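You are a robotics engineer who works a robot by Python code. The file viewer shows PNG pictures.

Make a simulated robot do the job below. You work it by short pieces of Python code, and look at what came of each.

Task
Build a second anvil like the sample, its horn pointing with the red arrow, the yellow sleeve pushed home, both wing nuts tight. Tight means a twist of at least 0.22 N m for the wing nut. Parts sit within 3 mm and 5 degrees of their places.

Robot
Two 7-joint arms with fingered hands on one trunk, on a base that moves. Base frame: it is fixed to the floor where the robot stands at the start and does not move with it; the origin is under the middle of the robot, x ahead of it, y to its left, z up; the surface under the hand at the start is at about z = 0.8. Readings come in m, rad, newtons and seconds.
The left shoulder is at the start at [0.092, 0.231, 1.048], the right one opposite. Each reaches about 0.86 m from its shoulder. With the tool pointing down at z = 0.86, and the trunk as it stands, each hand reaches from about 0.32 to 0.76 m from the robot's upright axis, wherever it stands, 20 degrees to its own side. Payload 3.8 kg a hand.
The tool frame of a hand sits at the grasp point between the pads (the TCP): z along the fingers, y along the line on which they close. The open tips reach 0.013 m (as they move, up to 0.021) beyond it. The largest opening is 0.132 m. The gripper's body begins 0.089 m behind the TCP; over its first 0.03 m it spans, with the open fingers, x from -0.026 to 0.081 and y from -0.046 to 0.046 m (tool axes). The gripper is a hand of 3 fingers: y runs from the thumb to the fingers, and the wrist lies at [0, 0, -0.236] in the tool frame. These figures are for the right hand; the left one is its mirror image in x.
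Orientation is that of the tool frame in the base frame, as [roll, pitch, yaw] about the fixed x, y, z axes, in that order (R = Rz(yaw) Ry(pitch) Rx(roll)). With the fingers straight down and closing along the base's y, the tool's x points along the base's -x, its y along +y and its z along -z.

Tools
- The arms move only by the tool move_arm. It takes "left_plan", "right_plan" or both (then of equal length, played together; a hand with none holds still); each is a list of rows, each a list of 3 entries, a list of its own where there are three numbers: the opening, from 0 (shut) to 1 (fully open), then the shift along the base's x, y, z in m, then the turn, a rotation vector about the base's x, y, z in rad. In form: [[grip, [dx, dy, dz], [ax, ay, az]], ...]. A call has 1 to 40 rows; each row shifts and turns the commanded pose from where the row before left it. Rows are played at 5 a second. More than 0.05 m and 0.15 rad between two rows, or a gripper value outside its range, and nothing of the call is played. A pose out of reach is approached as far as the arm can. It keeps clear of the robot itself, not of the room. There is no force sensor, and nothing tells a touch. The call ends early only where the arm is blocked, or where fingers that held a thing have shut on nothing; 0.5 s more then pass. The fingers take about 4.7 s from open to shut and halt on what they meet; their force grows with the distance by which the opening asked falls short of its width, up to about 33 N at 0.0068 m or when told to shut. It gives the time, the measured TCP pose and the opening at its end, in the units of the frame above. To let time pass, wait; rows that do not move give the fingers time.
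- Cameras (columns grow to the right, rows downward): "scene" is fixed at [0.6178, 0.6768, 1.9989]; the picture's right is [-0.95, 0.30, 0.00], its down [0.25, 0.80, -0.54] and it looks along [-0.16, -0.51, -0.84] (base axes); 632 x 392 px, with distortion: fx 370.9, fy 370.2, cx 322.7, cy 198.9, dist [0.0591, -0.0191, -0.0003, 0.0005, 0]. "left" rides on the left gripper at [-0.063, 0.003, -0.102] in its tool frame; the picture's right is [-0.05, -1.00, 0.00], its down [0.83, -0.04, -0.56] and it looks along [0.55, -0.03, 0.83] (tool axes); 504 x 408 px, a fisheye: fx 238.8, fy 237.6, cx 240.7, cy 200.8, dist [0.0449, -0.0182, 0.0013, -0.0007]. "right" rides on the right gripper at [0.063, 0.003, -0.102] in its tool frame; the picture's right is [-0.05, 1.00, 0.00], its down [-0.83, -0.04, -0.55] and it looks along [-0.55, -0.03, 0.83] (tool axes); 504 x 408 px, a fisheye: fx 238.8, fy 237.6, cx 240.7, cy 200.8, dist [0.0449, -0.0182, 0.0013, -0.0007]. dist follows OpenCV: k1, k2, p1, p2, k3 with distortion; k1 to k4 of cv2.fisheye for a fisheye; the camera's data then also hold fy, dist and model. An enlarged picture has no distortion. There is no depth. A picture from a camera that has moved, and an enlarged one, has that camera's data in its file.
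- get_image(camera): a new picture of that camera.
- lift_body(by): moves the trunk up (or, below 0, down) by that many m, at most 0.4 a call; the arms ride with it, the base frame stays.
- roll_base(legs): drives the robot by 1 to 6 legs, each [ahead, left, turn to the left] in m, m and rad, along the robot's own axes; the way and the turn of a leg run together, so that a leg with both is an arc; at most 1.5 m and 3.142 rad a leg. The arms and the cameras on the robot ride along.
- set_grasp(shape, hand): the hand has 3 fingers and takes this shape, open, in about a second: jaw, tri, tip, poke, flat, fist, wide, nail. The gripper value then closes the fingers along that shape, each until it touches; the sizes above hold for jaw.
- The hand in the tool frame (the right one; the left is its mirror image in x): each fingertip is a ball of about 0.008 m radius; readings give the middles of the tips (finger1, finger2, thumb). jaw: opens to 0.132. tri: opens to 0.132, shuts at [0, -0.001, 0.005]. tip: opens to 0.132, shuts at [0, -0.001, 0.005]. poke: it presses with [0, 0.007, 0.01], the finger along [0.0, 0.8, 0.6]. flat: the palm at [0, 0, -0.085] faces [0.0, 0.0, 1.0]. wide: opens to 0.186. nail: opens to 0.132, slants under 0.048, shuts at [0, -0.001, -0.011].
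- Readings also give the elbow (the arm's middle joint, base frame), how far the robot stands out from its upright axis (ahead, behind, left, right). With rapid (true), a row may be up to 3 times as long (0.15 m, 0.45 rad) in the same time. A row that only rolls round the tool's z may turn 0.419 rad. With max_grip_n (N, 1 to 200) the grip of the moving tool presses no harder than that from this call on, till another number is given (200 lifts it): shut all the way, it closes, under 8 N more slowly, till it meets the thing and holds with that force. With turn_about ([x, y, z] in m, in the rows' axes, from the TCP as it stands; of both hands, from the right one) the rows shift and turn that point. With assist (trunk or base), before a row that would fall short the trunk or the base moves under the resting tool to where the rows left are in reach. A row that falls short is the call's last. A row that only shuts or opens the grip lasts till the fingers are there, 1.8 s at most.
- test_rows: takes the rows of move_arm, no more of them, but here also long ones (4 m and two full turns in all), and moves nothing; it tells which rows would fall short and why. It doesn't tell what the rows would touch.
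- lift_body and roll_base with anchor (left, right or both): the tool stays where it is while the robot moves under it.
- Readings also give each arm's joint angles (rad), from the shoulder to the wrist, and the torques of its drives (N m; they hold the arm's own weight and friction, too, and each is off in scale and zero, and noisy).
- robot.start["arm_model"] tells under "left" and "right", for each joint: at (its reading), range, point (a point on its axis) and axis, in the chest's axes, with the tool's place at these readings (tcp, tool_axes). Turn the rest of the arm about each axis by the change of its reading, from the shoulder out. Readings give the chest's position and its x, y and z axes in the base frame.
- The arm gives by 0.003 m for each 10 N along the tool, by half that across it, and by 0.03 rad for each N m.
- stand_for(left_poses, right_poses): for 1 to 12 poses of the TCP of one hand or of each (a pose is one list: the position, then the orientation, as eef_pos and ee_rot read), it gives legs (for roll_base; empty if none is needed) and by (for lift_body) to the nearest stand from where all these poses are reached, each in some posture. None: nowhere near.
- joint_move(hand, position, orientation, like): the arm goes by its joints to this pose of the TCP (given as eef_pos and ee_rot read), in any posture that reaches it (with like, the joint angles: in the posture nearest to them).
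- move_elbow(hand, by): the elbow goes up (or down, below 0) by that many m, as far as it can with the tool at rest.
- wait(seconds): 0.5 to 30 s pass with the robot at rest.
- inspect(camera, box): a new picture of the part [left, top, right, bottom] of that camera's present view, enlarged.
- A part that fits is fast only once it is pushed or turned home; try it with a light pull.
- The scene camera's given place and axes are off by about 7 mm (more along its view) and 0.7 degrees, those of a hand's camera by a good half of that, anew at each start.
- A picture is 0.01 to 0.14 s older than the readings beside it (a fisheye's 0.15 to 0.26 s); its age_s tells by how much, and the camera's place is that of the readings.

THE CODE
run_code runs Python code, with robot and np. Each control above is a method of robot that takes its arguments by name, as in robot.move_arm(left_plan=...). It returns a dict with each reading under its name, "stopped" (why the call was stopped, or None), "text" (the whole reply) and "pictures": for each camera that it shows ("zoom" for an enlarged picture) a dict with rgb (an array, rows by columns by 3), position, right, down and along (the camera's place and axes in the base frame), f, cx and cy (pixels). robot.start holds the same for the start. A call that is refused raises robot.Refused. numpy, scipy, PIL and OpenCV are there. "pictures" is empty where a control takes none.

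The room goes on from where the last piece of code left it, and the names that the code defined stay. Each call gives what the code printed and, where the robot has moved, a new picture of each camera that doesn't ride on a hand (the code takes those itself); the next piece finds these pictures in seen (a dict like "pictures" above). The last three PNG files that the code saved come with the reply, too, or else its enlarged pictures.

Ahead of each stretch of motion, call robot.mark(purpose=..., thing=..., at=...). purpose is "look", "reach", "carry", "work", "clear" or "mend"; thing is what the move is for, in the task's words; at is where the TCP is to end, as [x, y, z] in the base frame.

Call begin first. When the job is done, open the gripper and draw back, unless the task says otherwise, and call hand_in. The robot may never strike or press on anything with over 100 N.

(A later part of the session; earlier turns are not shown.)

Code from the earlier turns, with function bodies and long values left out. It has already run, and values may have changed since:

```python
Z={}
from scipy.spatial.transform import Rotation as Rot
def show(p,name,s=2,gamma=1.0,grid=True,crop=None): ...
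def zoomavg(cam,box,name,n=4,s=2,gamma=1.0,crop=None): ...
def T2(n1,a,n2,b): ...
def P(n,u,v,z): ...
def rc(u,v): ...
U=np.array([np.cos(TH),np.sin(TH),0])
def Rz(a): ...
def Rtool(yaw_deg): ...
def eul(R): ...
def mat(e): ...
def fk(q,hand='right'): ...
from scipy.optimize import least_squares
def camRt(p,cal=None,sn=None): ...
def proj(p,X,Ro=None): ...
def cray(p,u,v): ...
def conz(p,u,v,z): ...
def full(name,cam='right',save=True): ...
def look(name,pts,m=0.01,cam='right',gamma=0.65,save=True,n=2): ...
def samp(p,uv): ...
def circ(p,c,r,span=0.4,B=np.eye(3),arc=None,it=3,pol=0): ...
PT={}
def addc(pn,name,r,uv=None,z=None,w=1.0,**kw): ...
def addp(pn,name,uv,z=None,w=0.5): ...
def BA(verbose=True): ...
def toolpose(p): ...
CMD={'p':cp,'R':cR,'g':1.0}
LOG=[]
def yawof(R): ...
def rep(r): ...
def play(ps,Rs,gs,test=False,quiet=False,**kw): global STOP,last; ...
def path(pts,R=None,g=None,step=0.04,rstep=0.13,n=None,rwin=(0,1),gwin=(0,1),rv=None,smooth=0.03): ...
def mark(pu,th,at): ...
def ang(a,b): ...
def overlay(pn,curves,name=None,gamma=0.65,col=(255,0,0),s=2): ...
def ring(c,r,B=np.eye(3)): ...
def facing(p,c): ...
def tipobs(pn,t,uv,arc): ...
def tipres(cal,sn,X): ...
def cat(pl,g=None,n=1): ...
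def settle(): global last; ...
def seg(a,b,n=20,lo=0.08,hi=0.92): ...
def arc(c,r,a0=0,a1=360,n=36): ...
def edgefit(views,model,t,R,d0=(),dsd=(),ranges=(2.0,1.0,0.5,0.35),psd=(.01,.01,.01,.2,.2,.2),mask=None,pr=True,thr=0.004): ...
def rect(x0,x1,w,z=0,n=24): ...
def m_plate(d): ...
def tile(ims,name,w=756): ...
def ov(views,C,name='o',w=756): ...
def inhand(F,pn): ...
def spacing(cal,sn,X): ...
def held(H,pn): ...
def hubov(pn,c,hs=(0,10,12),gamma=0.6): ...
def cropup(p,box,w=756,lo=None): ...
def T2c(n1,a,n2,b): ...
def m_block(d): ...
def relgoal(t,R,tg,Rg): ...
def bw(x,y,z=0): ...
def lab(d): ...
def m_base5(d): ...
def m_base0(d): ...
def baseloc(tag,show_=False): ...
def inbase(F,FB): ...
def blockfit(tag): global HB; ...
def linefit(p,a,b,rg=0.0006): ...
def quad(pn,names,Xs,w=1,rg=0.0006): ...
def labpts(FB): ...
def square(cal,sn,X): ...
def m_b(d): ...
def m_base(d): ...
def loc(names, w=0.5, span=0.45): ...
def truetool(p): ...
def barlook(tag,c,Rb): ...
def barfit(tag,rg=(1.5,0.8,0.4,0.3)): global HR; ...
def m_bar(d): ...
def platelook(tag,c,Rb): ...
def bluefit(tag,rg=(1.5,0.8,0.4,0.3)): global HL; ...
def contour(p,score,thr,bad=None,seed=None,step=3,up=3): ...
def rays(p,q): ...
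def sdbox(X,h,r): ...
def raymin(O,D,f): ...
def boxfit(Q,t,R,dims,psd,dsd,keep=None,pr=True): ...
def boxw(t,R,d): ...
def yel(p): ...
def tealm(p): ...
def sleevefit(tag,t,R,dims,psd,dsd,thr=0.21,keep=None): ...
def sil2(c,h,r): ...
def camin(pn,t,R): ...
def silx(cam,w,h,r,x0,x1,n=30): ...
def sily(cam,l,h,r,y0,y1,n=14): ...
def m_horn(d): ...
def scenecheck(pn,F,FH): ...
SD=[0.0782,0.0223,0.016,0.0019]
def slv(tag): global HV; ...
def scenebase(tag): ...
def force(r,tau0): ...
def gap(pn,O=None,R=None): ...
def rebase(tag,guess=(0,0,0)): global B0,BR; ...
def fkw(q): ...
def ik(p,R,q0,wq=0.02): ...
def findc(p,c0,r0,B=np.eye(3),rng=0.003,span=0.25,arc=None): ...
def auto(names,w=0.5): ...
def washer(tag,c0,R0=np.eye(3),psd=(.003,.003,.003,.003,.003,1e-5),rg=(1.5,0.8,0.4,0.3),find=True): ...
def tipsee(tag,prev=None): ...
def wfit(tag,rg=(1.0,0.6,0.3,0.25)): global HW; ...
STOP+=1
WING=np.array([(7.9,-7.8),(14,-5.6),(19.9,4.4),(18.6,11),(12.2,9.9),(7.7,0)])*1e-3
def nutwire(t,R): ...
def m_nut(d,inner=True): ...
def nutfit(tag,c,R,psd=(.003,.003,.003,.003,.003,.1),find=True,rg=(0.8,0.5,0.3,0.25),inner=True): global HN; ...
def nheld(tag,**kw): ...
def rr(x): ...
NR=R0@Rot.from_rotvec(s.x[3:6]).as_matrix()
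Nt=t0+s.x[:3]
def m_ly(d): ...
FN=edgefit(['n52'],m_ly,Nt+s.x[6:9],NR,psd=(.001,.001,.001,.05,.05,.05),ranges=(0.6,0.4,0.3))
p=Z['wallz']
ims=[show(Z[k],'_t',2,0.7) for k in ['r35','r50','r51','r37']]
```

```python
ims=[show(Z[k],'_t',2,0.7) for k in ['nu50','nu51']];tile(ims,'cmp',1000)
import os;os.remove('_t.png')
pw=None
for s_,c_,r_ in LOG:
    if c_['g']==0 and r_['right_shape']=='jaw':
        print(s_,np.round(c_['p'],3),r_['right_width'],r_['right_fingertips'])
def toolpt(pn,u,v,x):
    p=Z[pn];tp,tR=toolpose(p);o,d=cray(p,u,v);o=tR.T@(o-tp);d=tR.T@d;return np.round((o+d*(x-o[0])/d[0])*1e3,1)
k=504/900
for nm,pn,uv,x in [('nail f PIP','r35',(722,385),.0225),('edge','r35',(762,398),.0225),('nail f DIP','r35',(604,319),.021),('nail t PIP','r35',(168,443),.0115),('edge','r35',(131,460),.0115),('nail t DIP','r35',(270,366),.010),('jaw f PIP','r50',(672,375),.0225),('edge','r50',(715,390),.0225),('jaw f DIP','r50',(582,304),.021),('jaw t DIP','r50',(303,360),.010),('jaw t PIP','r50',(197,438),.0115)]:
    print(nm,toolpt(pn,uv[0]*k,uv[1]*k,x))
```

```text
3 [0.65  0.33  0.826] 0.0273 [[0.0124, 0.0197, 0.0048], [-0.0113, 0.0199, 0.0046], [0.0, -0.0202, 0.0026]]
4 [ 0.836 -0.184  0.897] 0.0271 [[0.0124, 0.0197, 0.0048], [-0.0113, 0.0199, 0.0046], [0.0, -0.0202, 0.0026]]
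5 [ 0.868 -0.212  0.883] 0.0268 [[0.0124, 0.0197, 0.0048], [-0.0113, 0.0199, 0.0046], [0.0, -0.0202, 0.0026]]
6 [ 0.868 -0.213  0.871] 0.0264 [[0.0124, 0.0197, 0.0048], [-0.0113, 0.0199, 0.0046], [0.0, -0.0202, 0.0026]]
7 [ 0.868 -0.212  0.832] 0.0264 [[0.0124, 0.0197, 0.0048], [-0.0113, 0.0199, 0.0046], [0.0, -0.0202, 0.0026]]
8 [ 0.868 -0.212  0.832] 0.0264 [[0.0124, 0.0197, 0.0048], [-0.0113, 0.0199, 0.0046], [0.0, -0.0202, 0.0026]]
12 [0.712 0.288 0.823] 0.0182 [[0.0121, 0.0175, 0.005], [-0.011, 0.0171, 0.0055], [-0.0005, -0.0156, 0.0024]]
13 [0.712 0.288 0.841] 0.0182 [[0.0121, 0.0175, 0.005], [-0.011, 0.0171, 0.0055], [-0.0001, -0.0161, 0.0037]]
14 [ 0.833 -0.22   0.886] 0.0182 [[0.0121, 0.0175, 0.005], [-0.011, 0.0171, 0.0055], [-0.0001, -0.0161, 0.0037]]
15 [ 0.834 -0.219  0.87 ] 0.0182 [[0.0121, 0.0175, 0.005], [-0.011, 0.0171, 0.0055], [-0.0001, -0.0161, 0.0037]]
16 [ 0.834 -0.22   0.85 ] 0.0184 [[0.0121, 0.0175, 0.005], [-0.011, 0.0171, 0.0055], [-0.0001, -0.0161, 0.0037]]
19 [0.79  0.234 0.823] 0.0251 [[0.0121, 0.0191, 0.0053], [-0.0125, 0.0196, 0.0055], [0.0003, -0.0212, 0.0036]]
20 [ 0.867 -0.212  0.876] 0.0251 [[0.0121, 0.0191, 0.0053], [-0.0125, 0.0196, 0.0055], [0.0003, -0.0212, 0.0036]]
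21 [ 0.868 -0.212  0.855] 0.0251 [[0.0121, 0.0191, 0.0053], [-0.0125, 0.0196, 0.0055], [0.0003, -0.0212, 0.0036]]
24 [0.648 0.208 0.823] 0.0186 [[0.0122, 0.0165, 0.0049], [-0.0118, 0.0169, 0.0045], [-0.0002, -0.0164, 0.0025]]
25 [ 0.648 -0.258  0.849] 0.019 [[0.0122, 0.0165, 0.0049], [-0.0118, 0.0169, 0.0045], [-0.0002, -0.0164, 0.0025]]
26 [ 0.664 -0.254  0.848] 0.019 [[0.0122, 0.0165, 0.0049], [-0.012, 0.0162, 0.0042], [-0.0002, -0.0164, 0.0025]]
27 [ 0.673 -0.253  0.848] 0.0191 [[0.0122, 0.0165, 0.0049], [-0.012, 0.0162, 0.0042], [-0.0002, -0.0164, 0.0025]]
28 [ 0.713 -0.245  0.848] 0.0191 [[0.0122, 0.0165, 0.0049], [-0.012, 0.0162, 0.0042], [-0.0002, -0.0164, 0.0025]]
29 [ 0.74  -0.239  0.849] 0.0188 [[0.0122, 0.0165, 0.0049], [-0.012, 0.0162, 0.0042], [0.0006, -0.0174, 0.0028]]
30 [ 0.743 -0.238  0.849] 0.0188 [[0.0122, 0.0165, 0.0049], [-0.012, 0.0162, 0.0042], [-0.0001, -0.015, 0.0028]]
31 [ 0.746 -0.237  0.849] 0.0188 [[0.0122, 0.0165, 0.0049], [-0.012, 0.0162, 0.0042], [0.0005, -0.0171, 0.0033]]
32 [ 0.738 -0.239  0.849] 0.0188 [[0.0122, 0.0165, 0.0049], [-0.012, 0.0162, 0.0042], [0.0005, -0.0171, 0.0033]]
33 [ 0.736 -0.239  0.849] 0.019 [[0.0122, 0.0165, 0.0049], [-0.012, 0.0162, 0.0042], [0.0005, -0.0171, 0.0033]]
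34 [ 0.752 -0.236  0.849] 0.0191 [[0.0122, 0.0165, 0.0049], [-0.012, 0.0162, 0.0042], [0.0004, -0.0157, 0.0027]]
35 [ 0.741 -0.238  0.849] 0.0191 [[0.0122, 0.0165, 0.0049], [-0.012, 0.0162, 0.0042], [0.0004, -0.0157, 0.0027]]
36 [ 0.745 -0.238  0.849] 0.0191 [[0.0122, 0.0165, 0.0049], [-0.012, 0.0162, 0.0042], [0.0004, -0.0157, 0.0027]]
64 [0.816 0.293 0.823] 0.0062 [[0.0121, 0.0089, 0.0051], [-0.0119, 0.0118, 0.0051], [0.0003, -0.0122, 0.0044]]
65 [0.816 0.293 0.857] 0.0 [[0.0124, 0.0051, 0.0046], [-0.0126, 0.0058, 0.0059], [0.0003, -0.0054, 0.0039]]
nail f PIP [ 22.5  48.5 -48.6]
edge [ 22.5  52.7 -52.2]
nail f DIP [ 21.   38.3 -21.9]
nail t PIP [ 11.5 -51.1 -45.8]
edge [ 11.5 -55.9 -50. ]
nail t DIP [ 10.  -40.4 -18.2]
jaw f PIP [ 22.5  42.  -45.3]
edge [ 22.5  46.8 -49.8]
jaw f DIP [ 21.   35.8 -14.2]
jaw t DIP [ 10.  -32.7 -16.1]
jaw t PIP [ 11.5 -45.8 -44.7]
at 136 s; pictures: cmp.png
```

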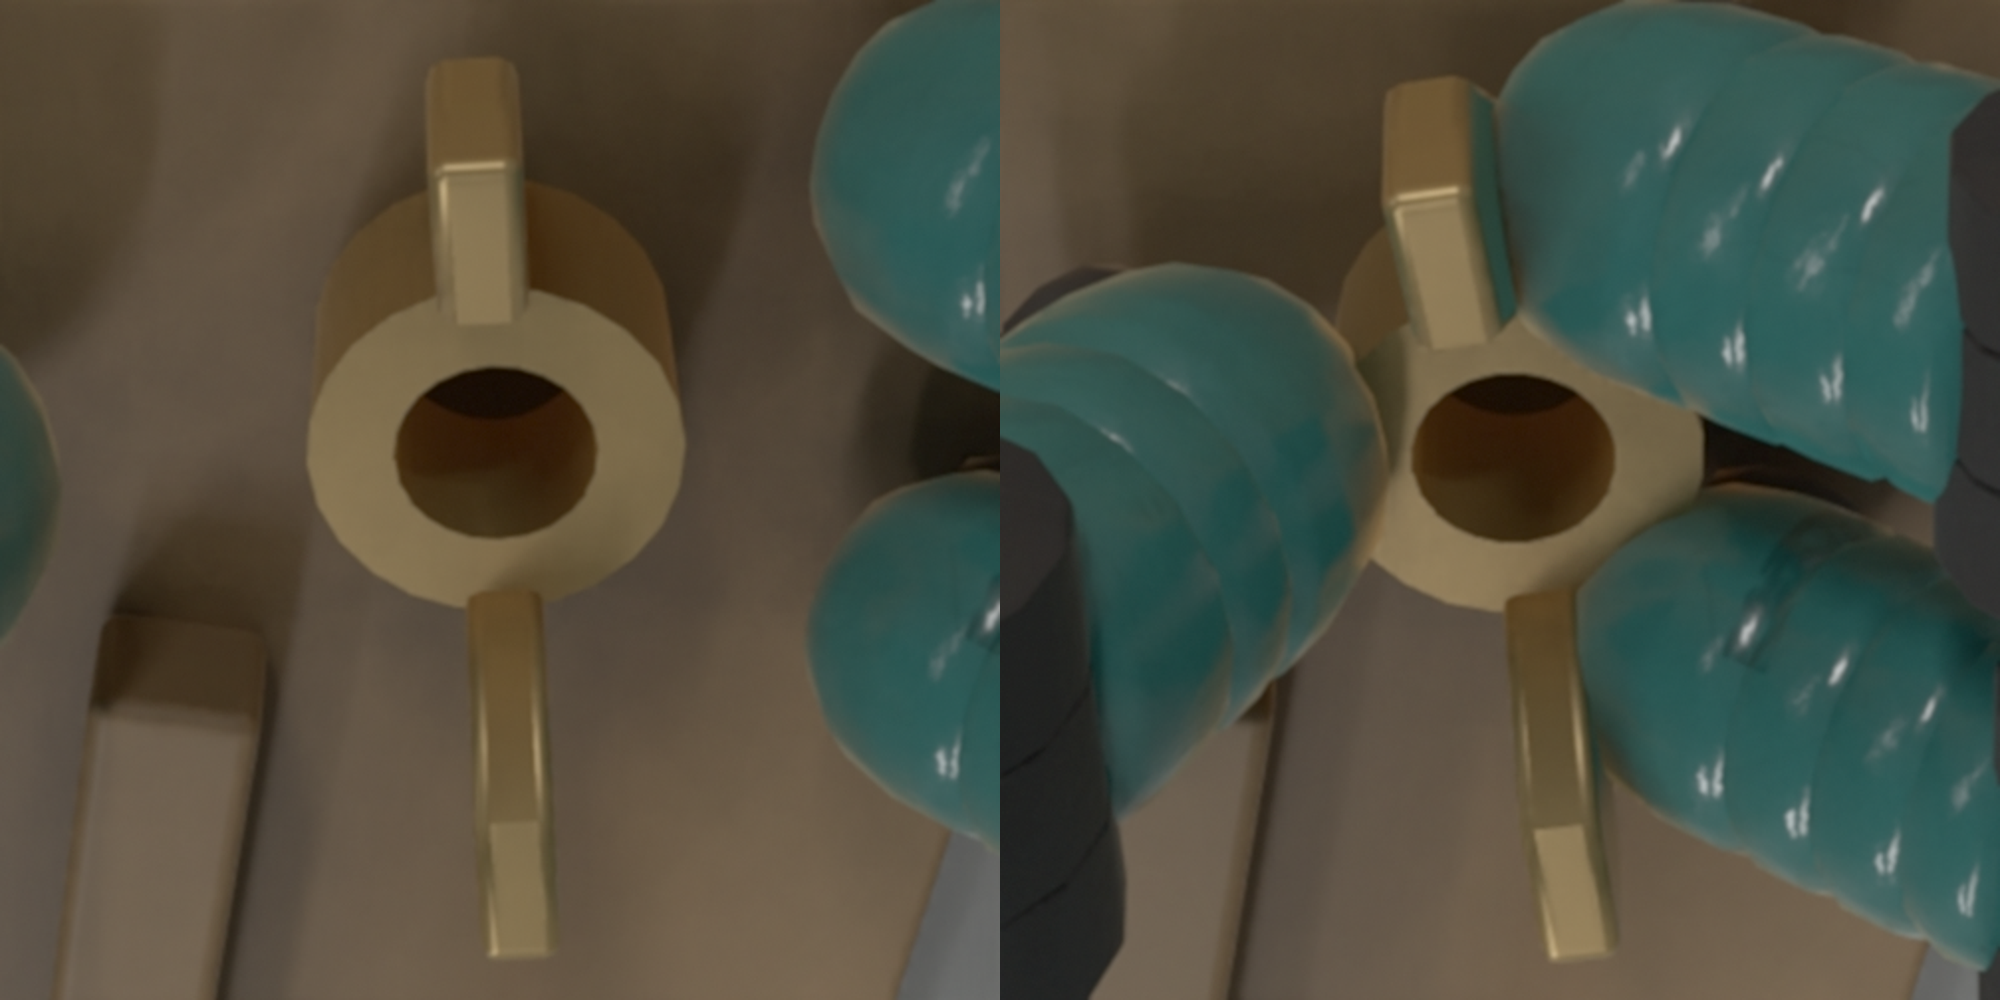

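```python
print(FN['d'],SD)
FN2=edgefit(['n1a'],m_ly,FN['t'],FN['R'],FN['d'],[1e-5]*len(FN['d']),ranges=(1,0.5,0.35,0.3))
c2=np.array([0.7241,0.3226,0.8193])
s_,q_,c2b,r_2,e_=findc(Z['m2a'],c2,0.00425,span=0.3)
def m_up(d): return [arc([0,0,0],0.008,20,160,24),arc([0,0,0],0.008,200,340,24),arc([0,0,0],0.00427,n=48),seg([0.0122,-.0016,0.0099],[0.0186,-.0016,0.011],8),seg([0.0122,.0016,0.0099],[0.0186,.0016,0.011],8),seg([-0.0122,-.0016,0.0099],[-0.0186,-.0016,0.011],8),seg([-0.0122,.0016,0.0099],[-0.0186,.0016,0.011],8),seg([-0.0186,-.001,0.011],[-0.0186,.001,0.011],5),seg([0.0186,-.001,0.011],[0.0186,.001,0.011],5)]
FM=edgefit(['m2a'],m_up,c2b,Rz(np.radians(71)),ranges=(1,0.5,0.35,0.3),psd=(.01,.01,.01,.005,.005,.2))
ims=[overlay('n1a',FN2['C'],'_o'),overlay('m2a',FM['C'],'_o')];os.remove('_o.png');tile(ims,'o',1000)
```

```text
[] [0.0782, 0.0223, 0.016, 0.0019]
fit t [0.8033 0.2871 0.8194] rpy deg [ 90.91 -19.88 -70.27] dims [] n 128 med 0.067 mm sd [ 0.04  0.23  0.03  3.85  2.05 17.76]
fit t [0.7242 0.3221 0.8192] rpy deg [ 0.36  0.56 70.99] dims [] n 138 med 0.045 mm sd [0.07 0.07 0.17 1.71 3.38 1.88]
at 136 s; pictures: o.png
```

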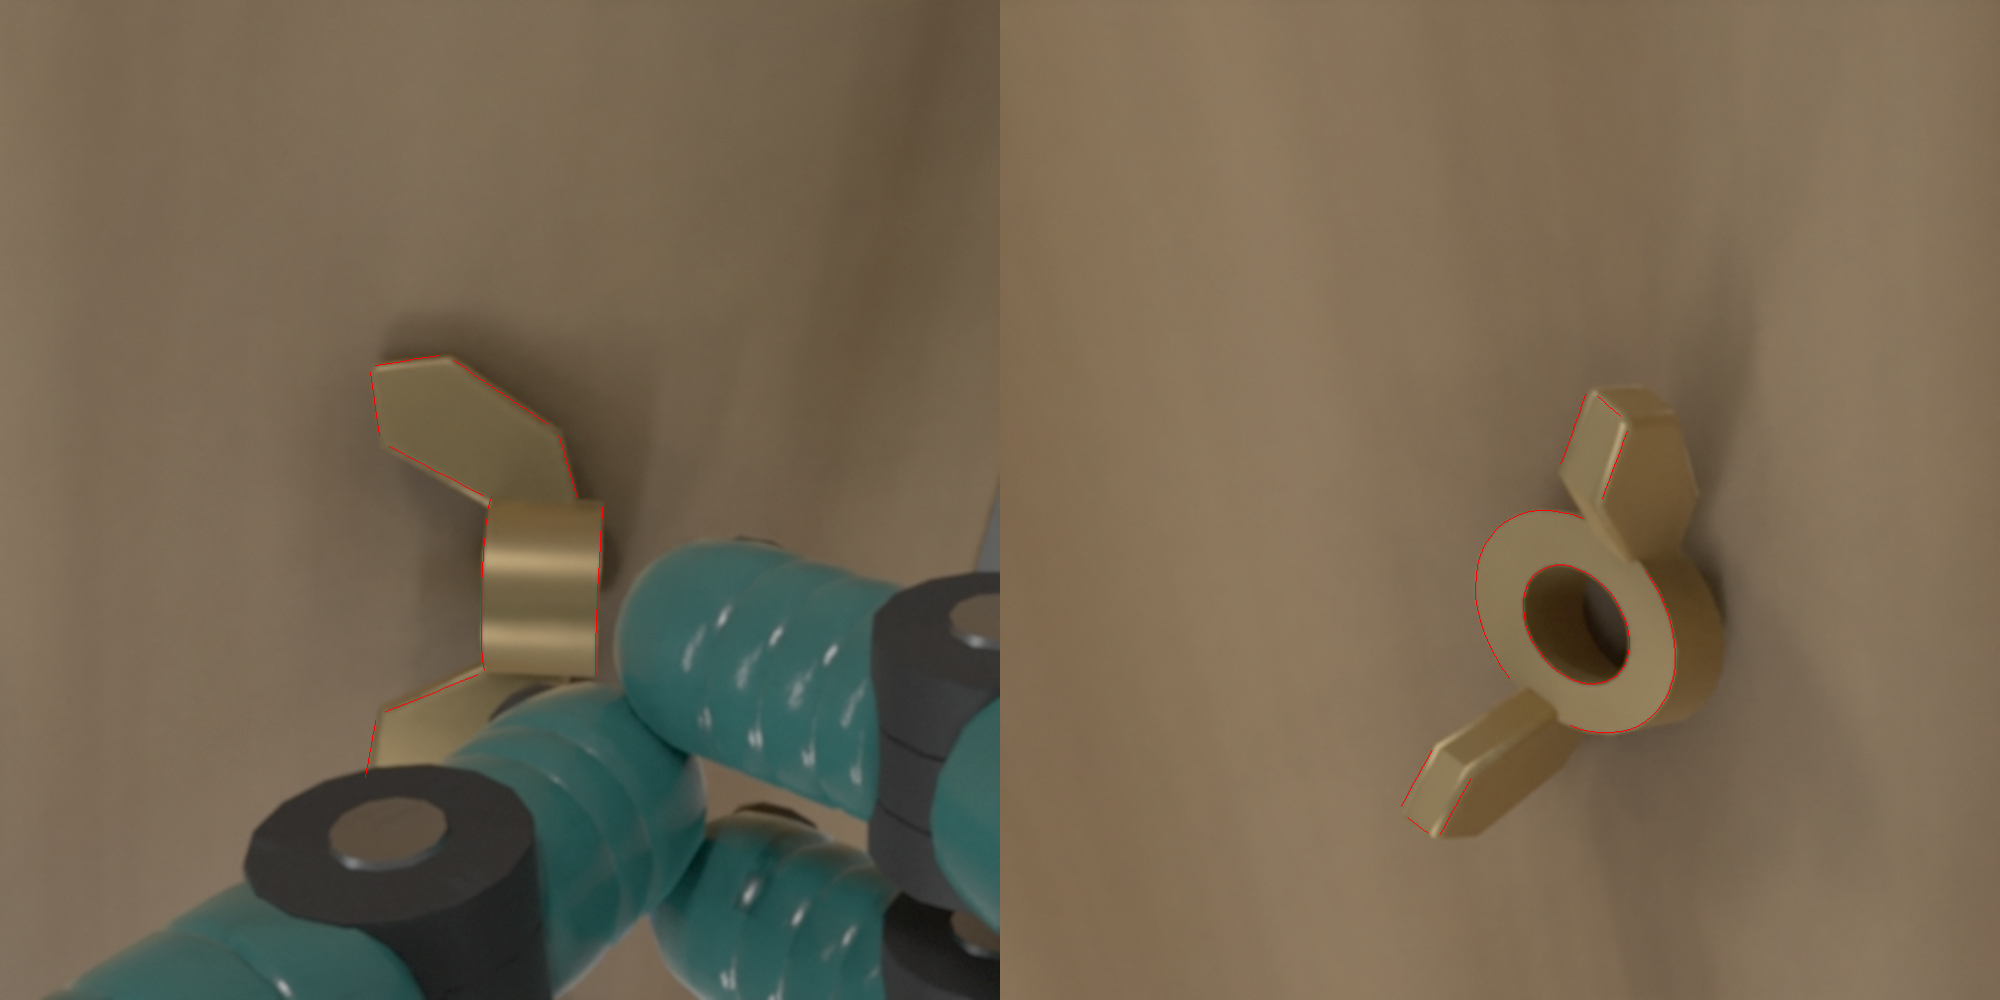

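```python
Ry=Rz(np.radians(-70.3));face=np.array([0.8036,0.2866,0.8173]);TR=0.8093
ball=face+Ry@[0,-0.0125,0];ball[2]=TR+0.0125
tg=ball+Ry@[0,0.0188,0.004]
mark('mend','wing nut',tg)
pl=cat(path([tg+[0,0,0.018],tg],R=Rtool(-70.3),g=0.15,n=8,rwin=(0,0.5),gwin=(0,0.35),smooth=0.008),n=2)
play(*pl)
full('r101')
look('n1b',[face+Ry@[s*0.02,0,0] for s in(-1,1)],0.012,save=False,n=3)
F=edgefit(['n1b'],m_ly,FN2['t'],FN2['R'],[],[],ranges=(2.5,1.5,0.8,0.4,0.3));ov(['n1b'],F['C'],w=1000);H=inhand(F,'n1b')
```

```text
t 137.9 stopped None | pos [0.8089 0.2881 0.8251] err mm [-0.6 -0.6 -0.7] rot err mrad [ 0. -4.  0.] yaw -70.3 w 0.0204
   q [2.152, 1.26, -1.625, 1.482, 1.812, -1.412, 1.07] tau [15.8, 4.82, 7.59, -1.02, 0.01, 0.04, 0.03] tips [[0.0114, 0.0181, 0.0057], [-0.0116, 0.0172, 0.0046], [0.0, -0.0186, 0.0043]]
fit t [0.802  0.2863 0.8168] rpy deg [ 90.7  -14.78 -70.4 ] dims [] n 127 med 0.055 mm sd [0.04 0.18 0.03 4.09 1.46 9.01]
in hand t mm [-0.95 -6.81 -7.61] rpy [ 90.64 -14.7   -0.05]
at 138 s; pictures: scene, r101.png, o.png
```

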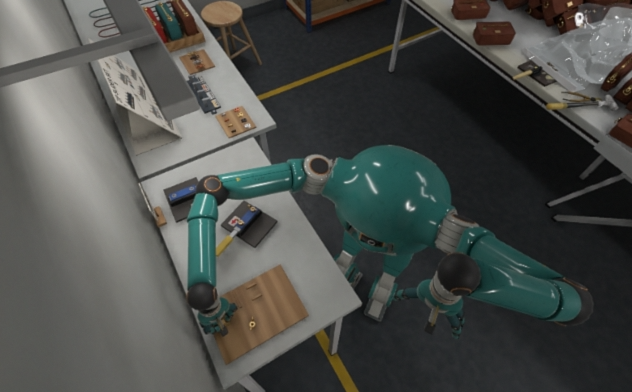

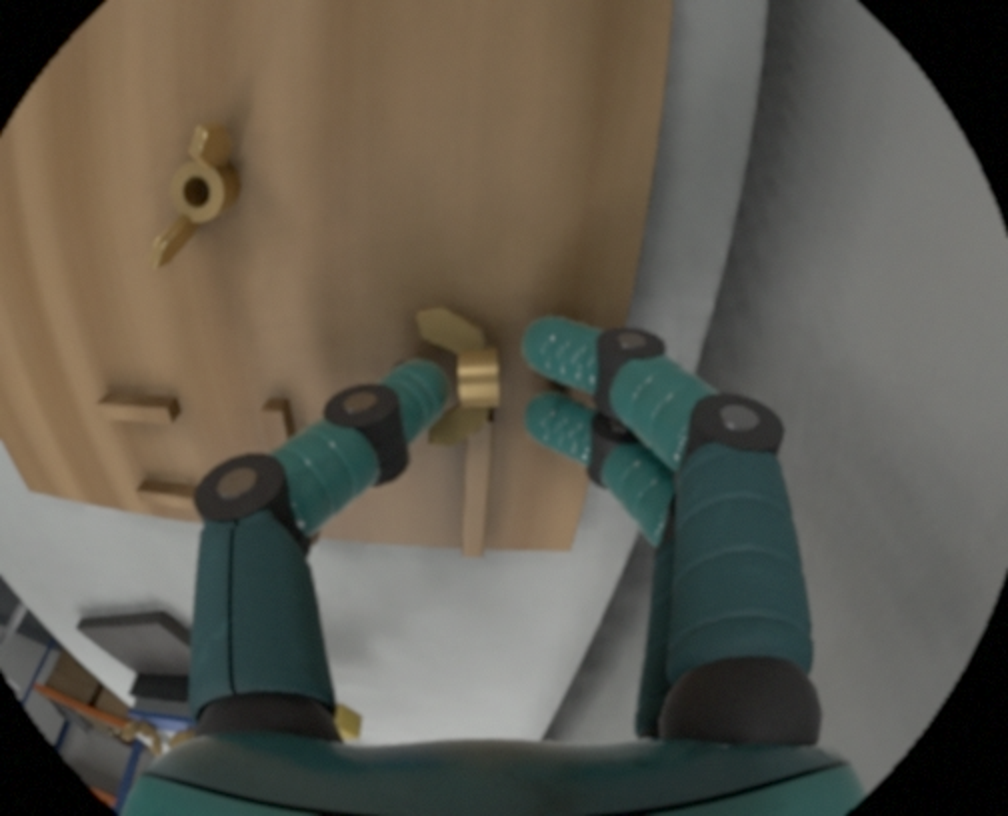

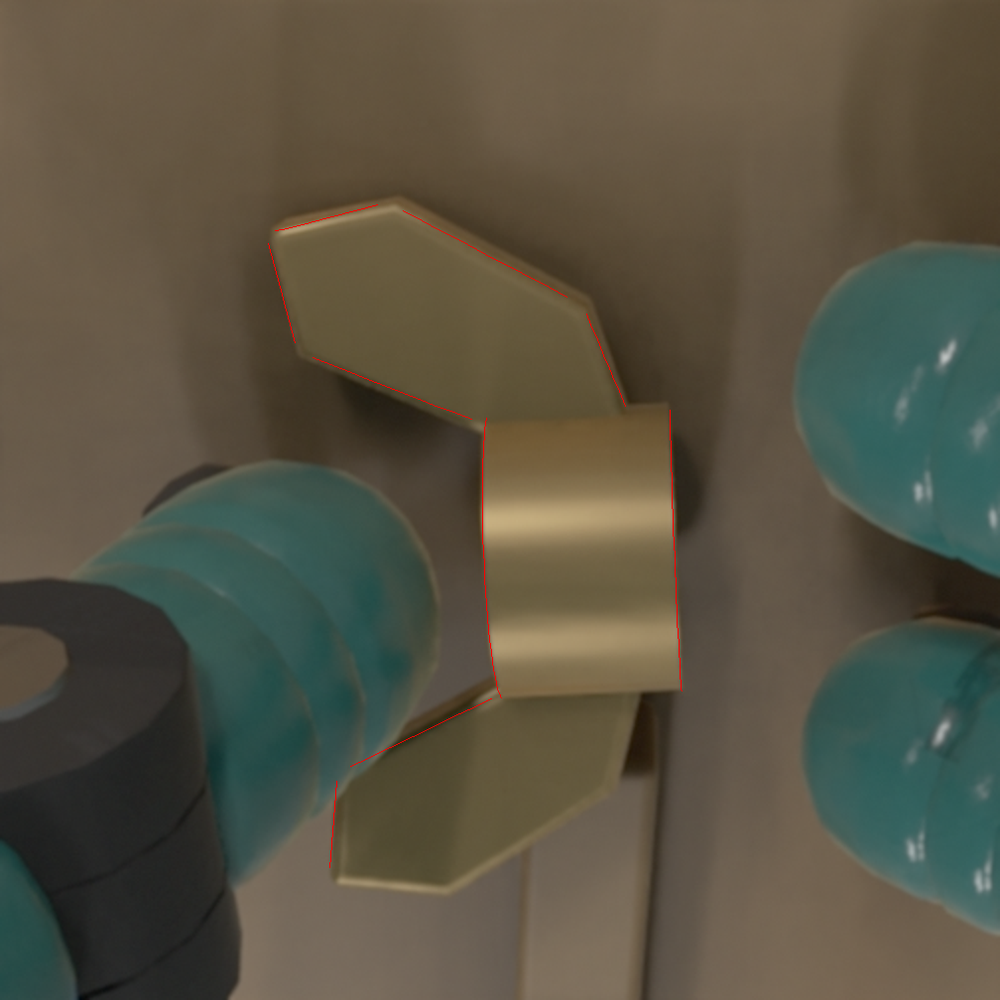

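```python
P0=CMD['p'].copy()
def bp(s,z,x=-0.7): return P0+Ry@np.array([x,s+20.8,z-11.8])*1e-3
mark('mend','wing nut',bp(-3.5,19.4))
ps=np.array([bp(*a) for a in [(-19.2,13.7),(-17.4,15.1),(-15.5,16.3),(-13.5,17.2),(-11.5,17.9)]])
play(*cat((ps,[CMD['R']]*len(ps),np.full(len(ps),0.15)),n=1))
look('n1c',[face+Ry@[s*0.02,0.008,0] for s in(-1,1)],0.014,n=2)
```

```text
t 139.2 stopped None | pos [0.8167 0.2923 0.8306] err mm [-1.4 -0.2 -1.3] rot err mrad [ 0. -4.  0.] yaw -70.3 w 0.0204
   q [2.155, 1.243, -1.618, 1.431, 1.819, -1.429, 1.038] tau [15.82, 4.18, 6.69, -1.4, -0.08, 0.05, 0.02] tips [[0.0114, 0.0181, 0.0057], [-0.0116, 0.0172, 0.0046], [0.0, -0.0186, 0.0043]]
at 139 s; pictures: scene, n1c.png
```

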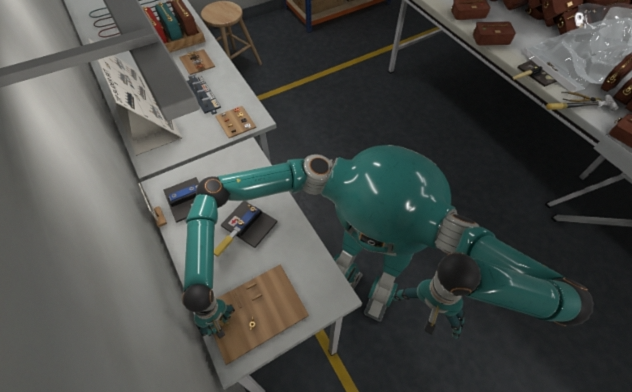

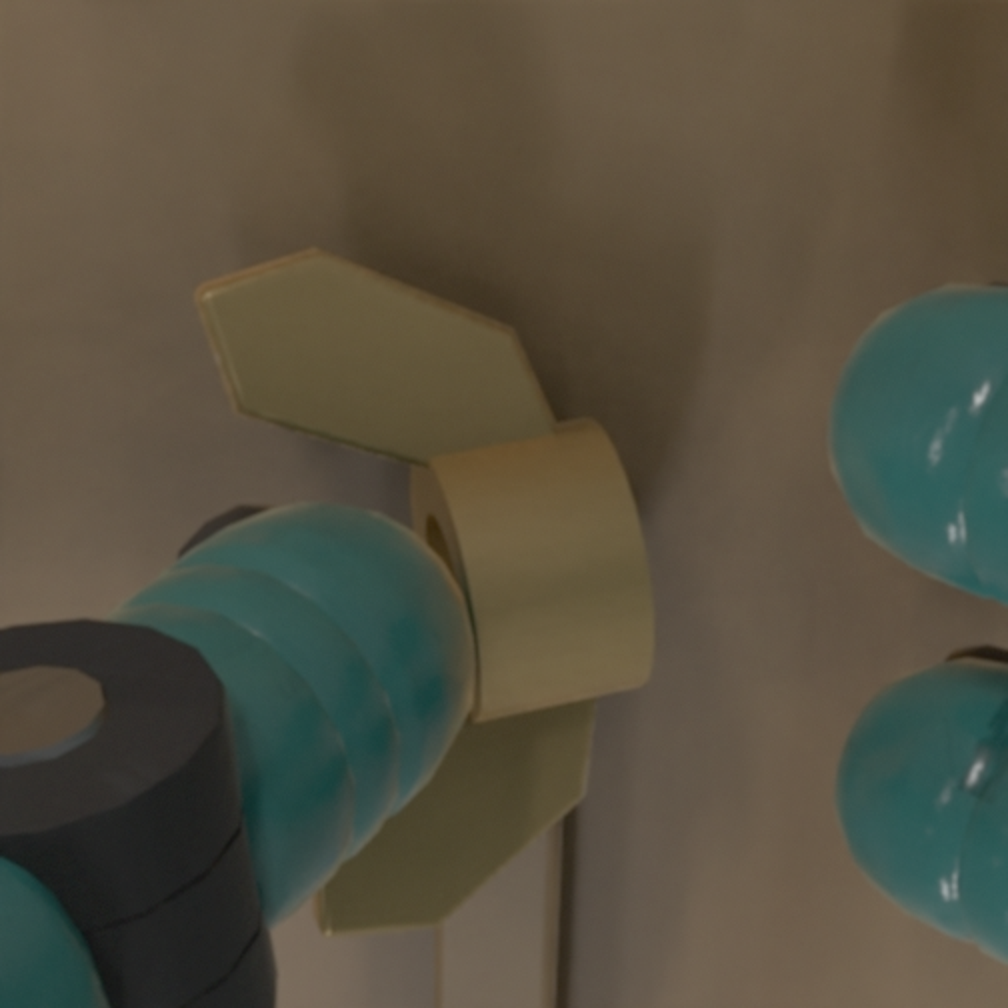

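```python
p=Z['n1c']
obs=[((-18.6,1.3,11),(237,410)),((-19.9,1.3,4.4),(318,256)),((-14,1.3,-5.6),(512,330)),((18.6,1.3,11),(329,931)),((19.9,1.3,4.4),(438,921)),((14,1.3,-5.6),(585,793))]
obs[0]=((-18.6,1.3,11),(204,298));obs.append(((-12.2,1.3,9.9),(240,408)))
Xo=np.array([a for a,b in obs])*1e-3;uo=np.array([b for a,b in obs])/2
def rr(x): return (proj(p,Xo@(Rot.from_rotvec(x[3:]).as_matrix()@F['R']).T+F['t']+x[:3])-uo).ravel()
s=least_squares(rr,np.zeros(6));R_=Rot.from_rotvec(s.x[3:]).as_matrix()@F['R'];t_=F['t']+s.x[:3];print(np.round(s.fun,1))
Fc=edgefit(['n1c'],m_ly,t_,R_,[],[],ranges=(1,0.6,0.4,0.3));ov(['n1c'],Fc['C'],w=800);H=inhand(Fc,'n1c')
for G in (F,Fc):
    a=G['R'][:,2];dn=-(np.array([0,0,1])-a*a[2]);dn/=np.linalg.norm(dn);pv=G['t']-0.01*a+0.008*dn
    print('tilt',np.degrees(np.arcsin(a[2])),'axis',Ry.T@a,'pivot',Ry.T@(pv-face)*1e3)
```

```text
[-0.9  0.3 -0.3 -1.1 -0.7 -0.6 -1.1 -1.2  0.6  1.  -0.1  0.3  2.5  1.4]
fit t [0.8062 0.2902 0.8227] rpy deg [ 70.6  -16.28 -65.59] dims [] n 121 med 0.052 mm sd [ 0.05  0.18  0.05  4.92  2.06 12.61]
in hand t mm [ -1.19 -12.    -8.82] rpy [ 70.43 -16.21   4.71]
tilt -0.6767202039364131 axis [ 0.0013 -0.9999 -0.0118] pivot [-0.3139  8.5005 -8.4064]
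tilt 18.589961533944173 axis [-0.0153 -0.9477  0.3188] pivot [-2.3651 10.6053 -5.3718]
at 139 s; pictures: o.png
```

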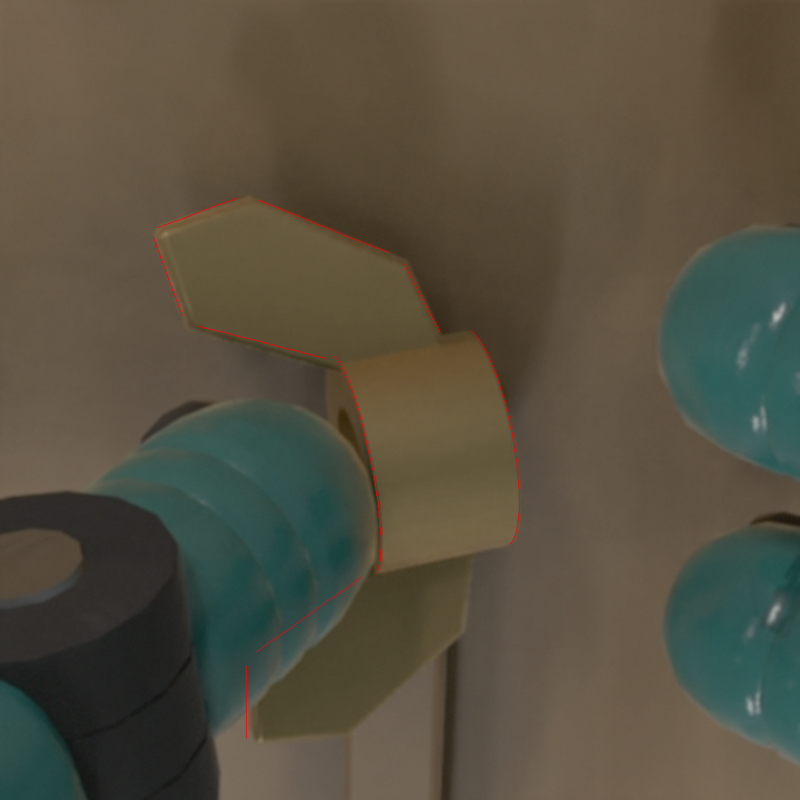

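```python
mark('mend','wing nut',bp(1,21))
ps=np.array([bp(*a,x=-1.2) for a in [(-9.6,18.9),(-7.5,19.7),(-5.3,20.3),(-3.1,20.7),(-1,20.9),(1,21)]])
play(*cat((ps,[CMD['R']]*len(ps),np.full(len(ps),0.15)),n=2))
look('n1d',[face+Ry@[s*0.02,0.018,0] for s in(-1,1)],0.016,n=2)
```

```text
t 140.9 stopped None | pos [0.8298 0.2983 0.8341] err mm [ 0.1  1.1 -0.9] rot err mrad [ 0. -4.  0.] yaw -70.3 w 0.0204
   q [2.152, 1.216, -1.609, 1.36, 1.822, -1.447, 0.995] tau [15.57, 4.21, 7.04, -0.58, -0.07, 0.19, 0.06] tips [[0.0114, 0.0181, 0.0057], [-0.0116, 0.0172, 0.0046], [0.0, -0.0186, 0.0043]]
at 141 s; pictures: scene, n1d.png
```

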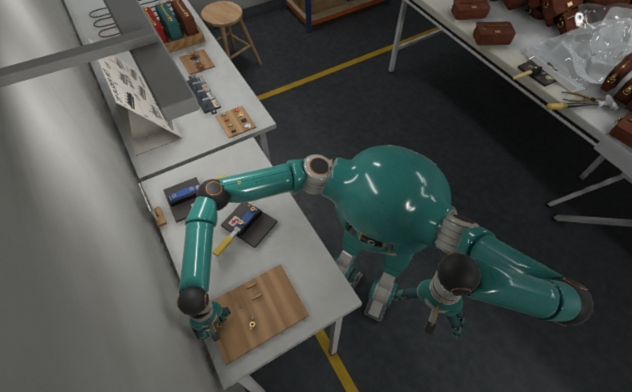

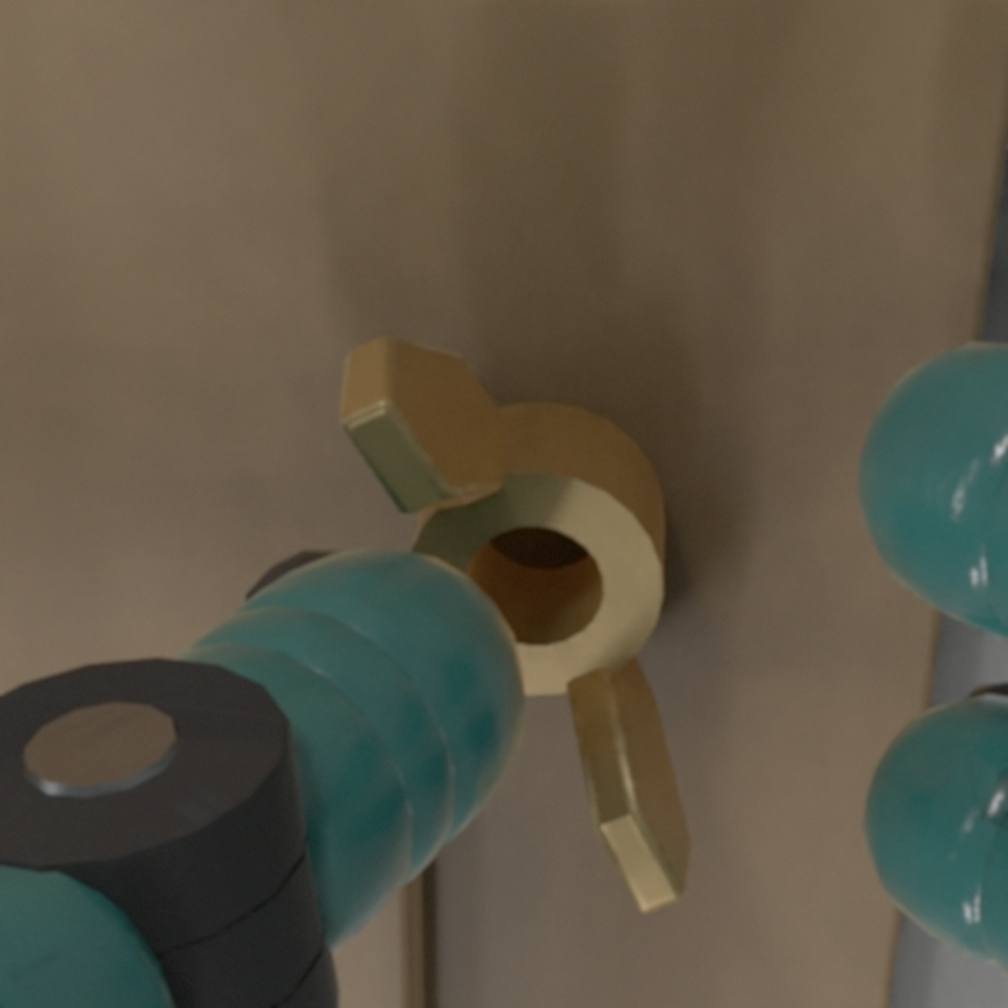

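```python
p=Z['n1d']
c=conz(p,535/2,585/2,0.8193);a=conz(p,364/2,412/2,0.8303);b=conz(p,662/2,903/2,0.8303);print(c,a,b,np.degrees(np.arctan2(*(b-a)[1::-1])))
yn=np.degrees(np.arctan2(*(b-a)[1::-1]))
Fd=edgefit(['n1d'],m_up,c,Rz(np.radians(yn)),ranges=(1,0.5,0.35,0.3),psd=(.01,.01,.01,.003,.003,.2));ov(['n1d'],Fd['C'],w=800);H=inhand(Fd,'n1d')
print('u',Fd['t']@U)
# rail corners from n1b (2x px scaled from the 1000 px view)
pb=Z['n1b'];k=pb['rgb'].shape[1]/1000
for uv in [(658,775),(650,995),(520,995),(526,860)]:
    X=conz(pb,uv[0]*k,uv[1]*k,0.8168);print(np.round(Fd['R'].T@(X-Fd['t'])*1e3,1))
full('r102')
```

```text
[0.8207 0.2933 0.8193] [0.8081 0.3074 0.8303] [0.8331 0.2796 0.8303] -48.08537507222479
fit t [0.8208 0.2928 0.8186] rpy deg [  0.02   0.18 -48.47] dims [] n 125 med 0.052 mm sd [0.09 0.05 0.17 2.13 2.12 1.74]
in hand t mm [  0.38 -10.09 -16.35] rpy [-0.04  0.34 21.92]
u 0.8657747686583025
[ 10.1 -16.5  -1.7]
[ 25.6 -24.   -1.7]
[ 22.2 -31.5  -1.7]
[ 12.5 -26.4  -1.7]
at 141 s; pictures: o.png, r102.png
```

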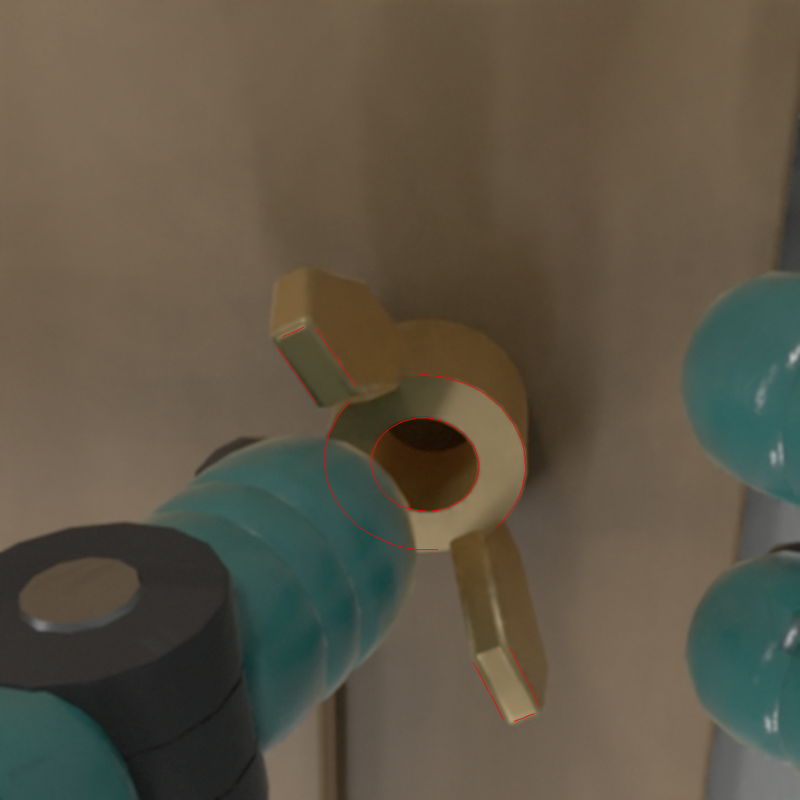

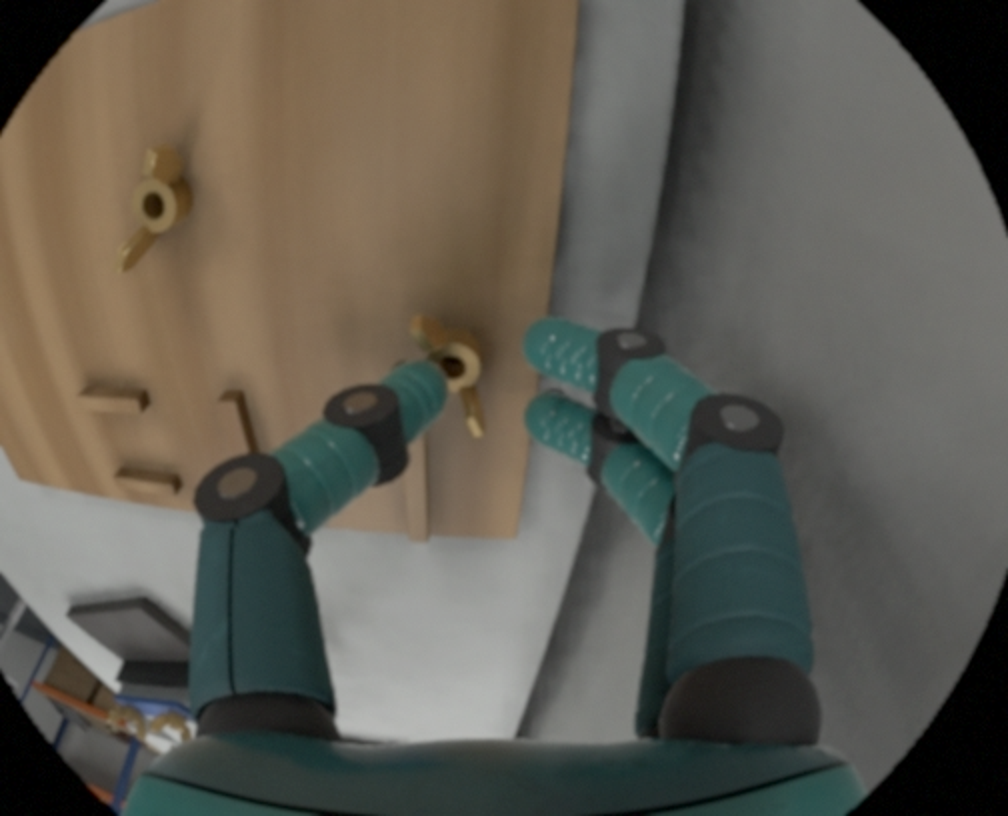

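```python
PT['n1']=Fd['t'].copy();yn1=-48.5
m2=FM['t'].copy();ym=71-180
w1=np.array([0.785,0.303,0.868])
mark('clear','wing nut',w1)
play(*path([CMD['p']+Ry@[0,-0.006,0.018],w1],R=Rtool(-80),n=6,rwin=(0.4,1),smooth=0.015),quiet=True)
tg=m2+Rz(np.radians(ym))@[0,-0.0025,0];tg[2]=0.8125
mark('reach','wing nut',tg-[0,0,0.007])
r=robot.set_grasp(shape='nail',hand='right');CMD['g']=1.0;last=r;STOP+=1;rep(r)
pl=path([tg+[0.004,0,0.05],tg+[0,0,0.03],tg],R=Rtool(ym),g=0.16,n=21,rwin=(0,0.55),gwin=(0,0.01),smooth=0.02)
play(*cat(pl,n=2))
full('r103')
F=nutfit('103',m2,Rz(np.radians(ym)))
```

```text
t 143.4 stopped None | pos [0.7841 0.301  0.8673] err mm [-0.9 -2.  -0.7] rot err mrad [ 3. -1.  5.] yaw -79.7 w 0.1229
   q [2.246, 1.246, -1.623, 1.515, 1.854, -1.477, 1.299] tau [15.0, 3.52, 7.12, -1.62, -0.12, 0.12, 0.03] tips [[0.0126, 0.0733, 0.0058], [-0.0119, 0.0722, 0.0065], [-0.0006, -0.0718, 0.0049]]
t 148.1 stopped None | pos [0.7209 0.3229 0.8118] err mm [-1.   0.  -0.7] rot err mrad [ 3. -0. -1.] yaw -109.1 w 0.0217
   q [2.211, 1.178, -1.676, 1.688, 1.799, -1.337, 2.026] tau [14.98, 4.25, 7.41, -1.1, -0.09, 0.11, 0.1] tips [[0.0118, 0.0187, -0.0107], [-0.0118, 0.0185, -0.0109], [-0.0004, -0.0196, -0.012]]
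fit t [0.7241 0.3218 0.8202] rpy deg [  -0.05   -0.02 -109.38] dims [4.27 1.71] n 158 med 0.024 mm sd [0.08 0.01 0.12 1.46 1.96 1.02]
in hand t mm [-0.12  1.51  7.51] rpy [-0.06 -0.09 -0.28]
at 148 s; pictures: scene, r103.png, o.png
```

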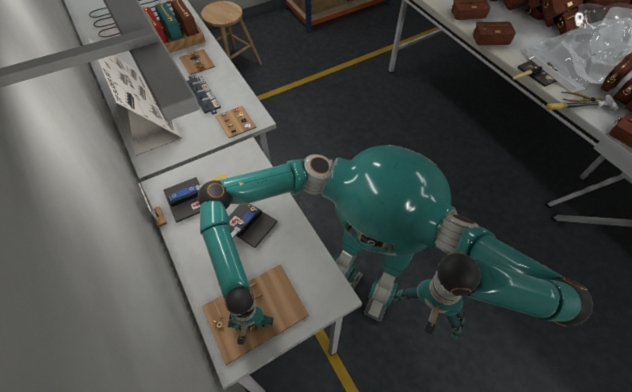

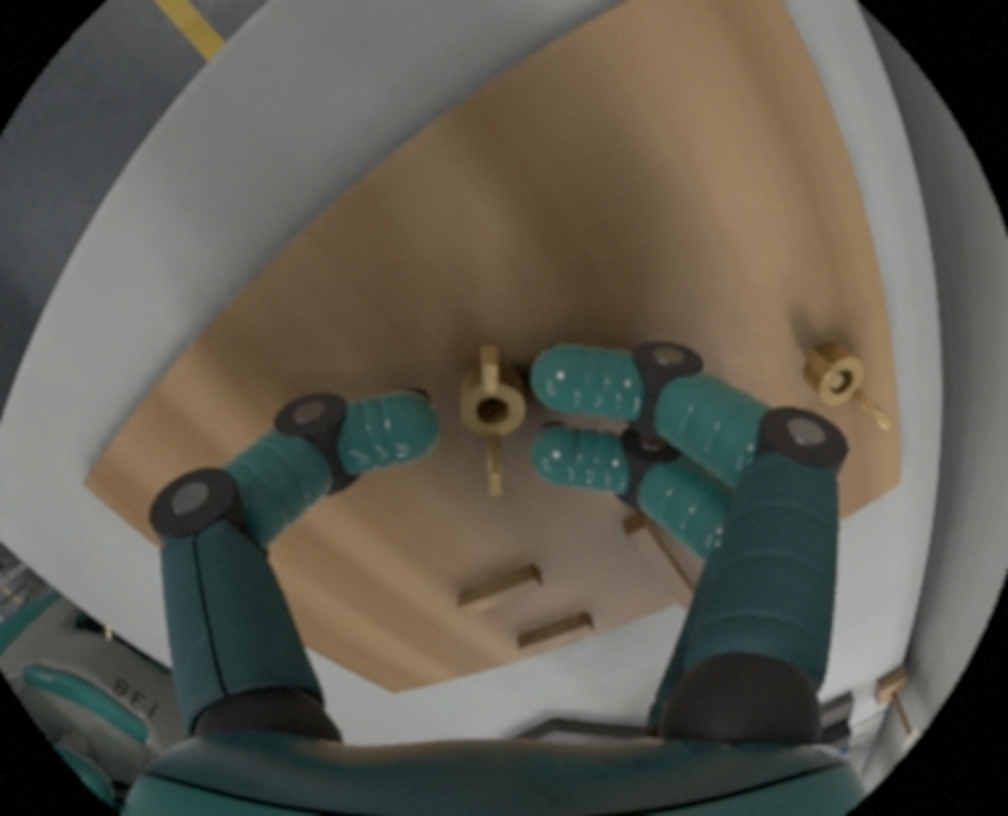

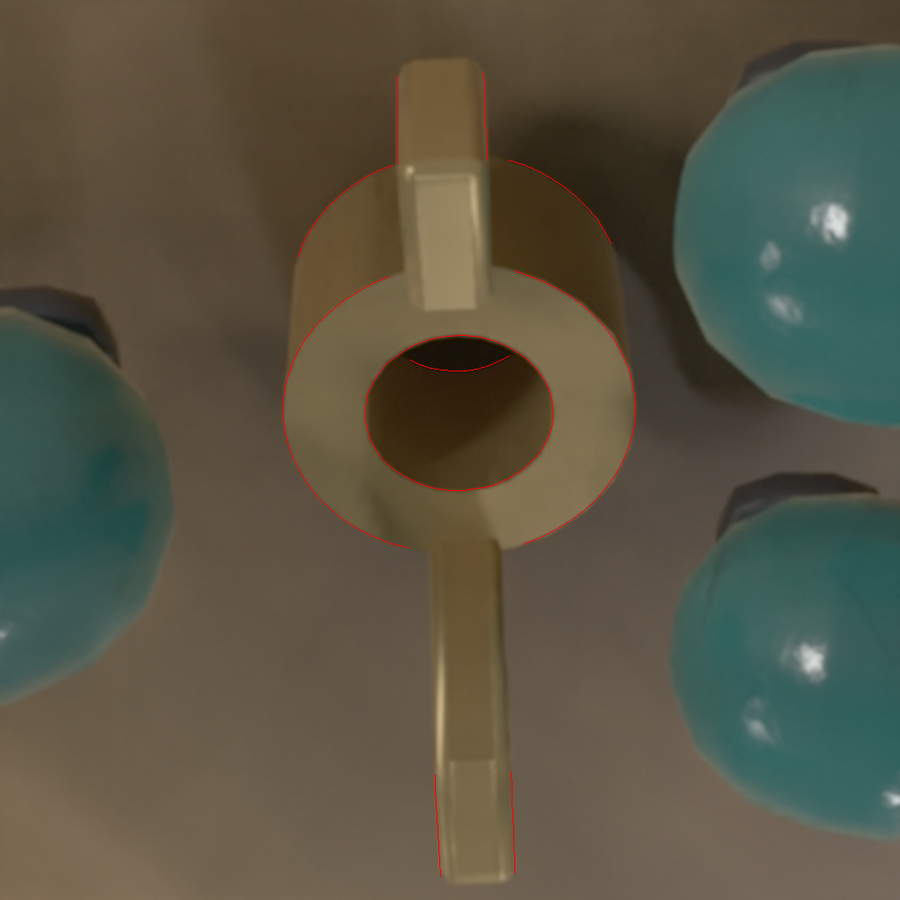

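```python
Rm_=Rz(np.radians(ym));tg=CMD['p']+Rm_@[-0.0001,-0.0007,-0.0069]
mark('reach','wing nut',tg)
pl=cat(path([tg],n=3),n=1);pl=cat(pl,g=0.0,n=1);pl=cat(pl,n=3)
play(*pl,max_grip_n=5)
HN=(HN[0]+[0,0.0007,-0.006],HN[1]);F=nheld('104')
```

```text
t 150.6 stopped None | pos [0.7216 0.3222 0.8056] err mm [ 0.4 -1.   0. ] rot err mrad [ 3. -0. -3.] yaw -109.2 w 0.0075
   q [2.201, 1.173, -1.679, 1.689, 1.791, -1.326, 2.032] tau [15.2, 3.63, 6.86, -1.14, -0.03, 0.11, 0.12] tips [[0.012, 0.0111, -0.0107], [-0.0117, 0.0106, -0.0106], [0.0002, -0.0144, -0.0124]]
fit t [0.7236 0.3233 0.8202] rpy deg [  -1.72    0.35 -109.17] dims [4.27 1.7 ] n 132 med 0.021 mm sd [0.11 0.01 0.16 1.98 2.95 1.05]
in hand t mm [-0.42  1.59 14.54] rpy [-1.73  0.24 -0.11]
at 151 s; pictures: scene, o.png
```

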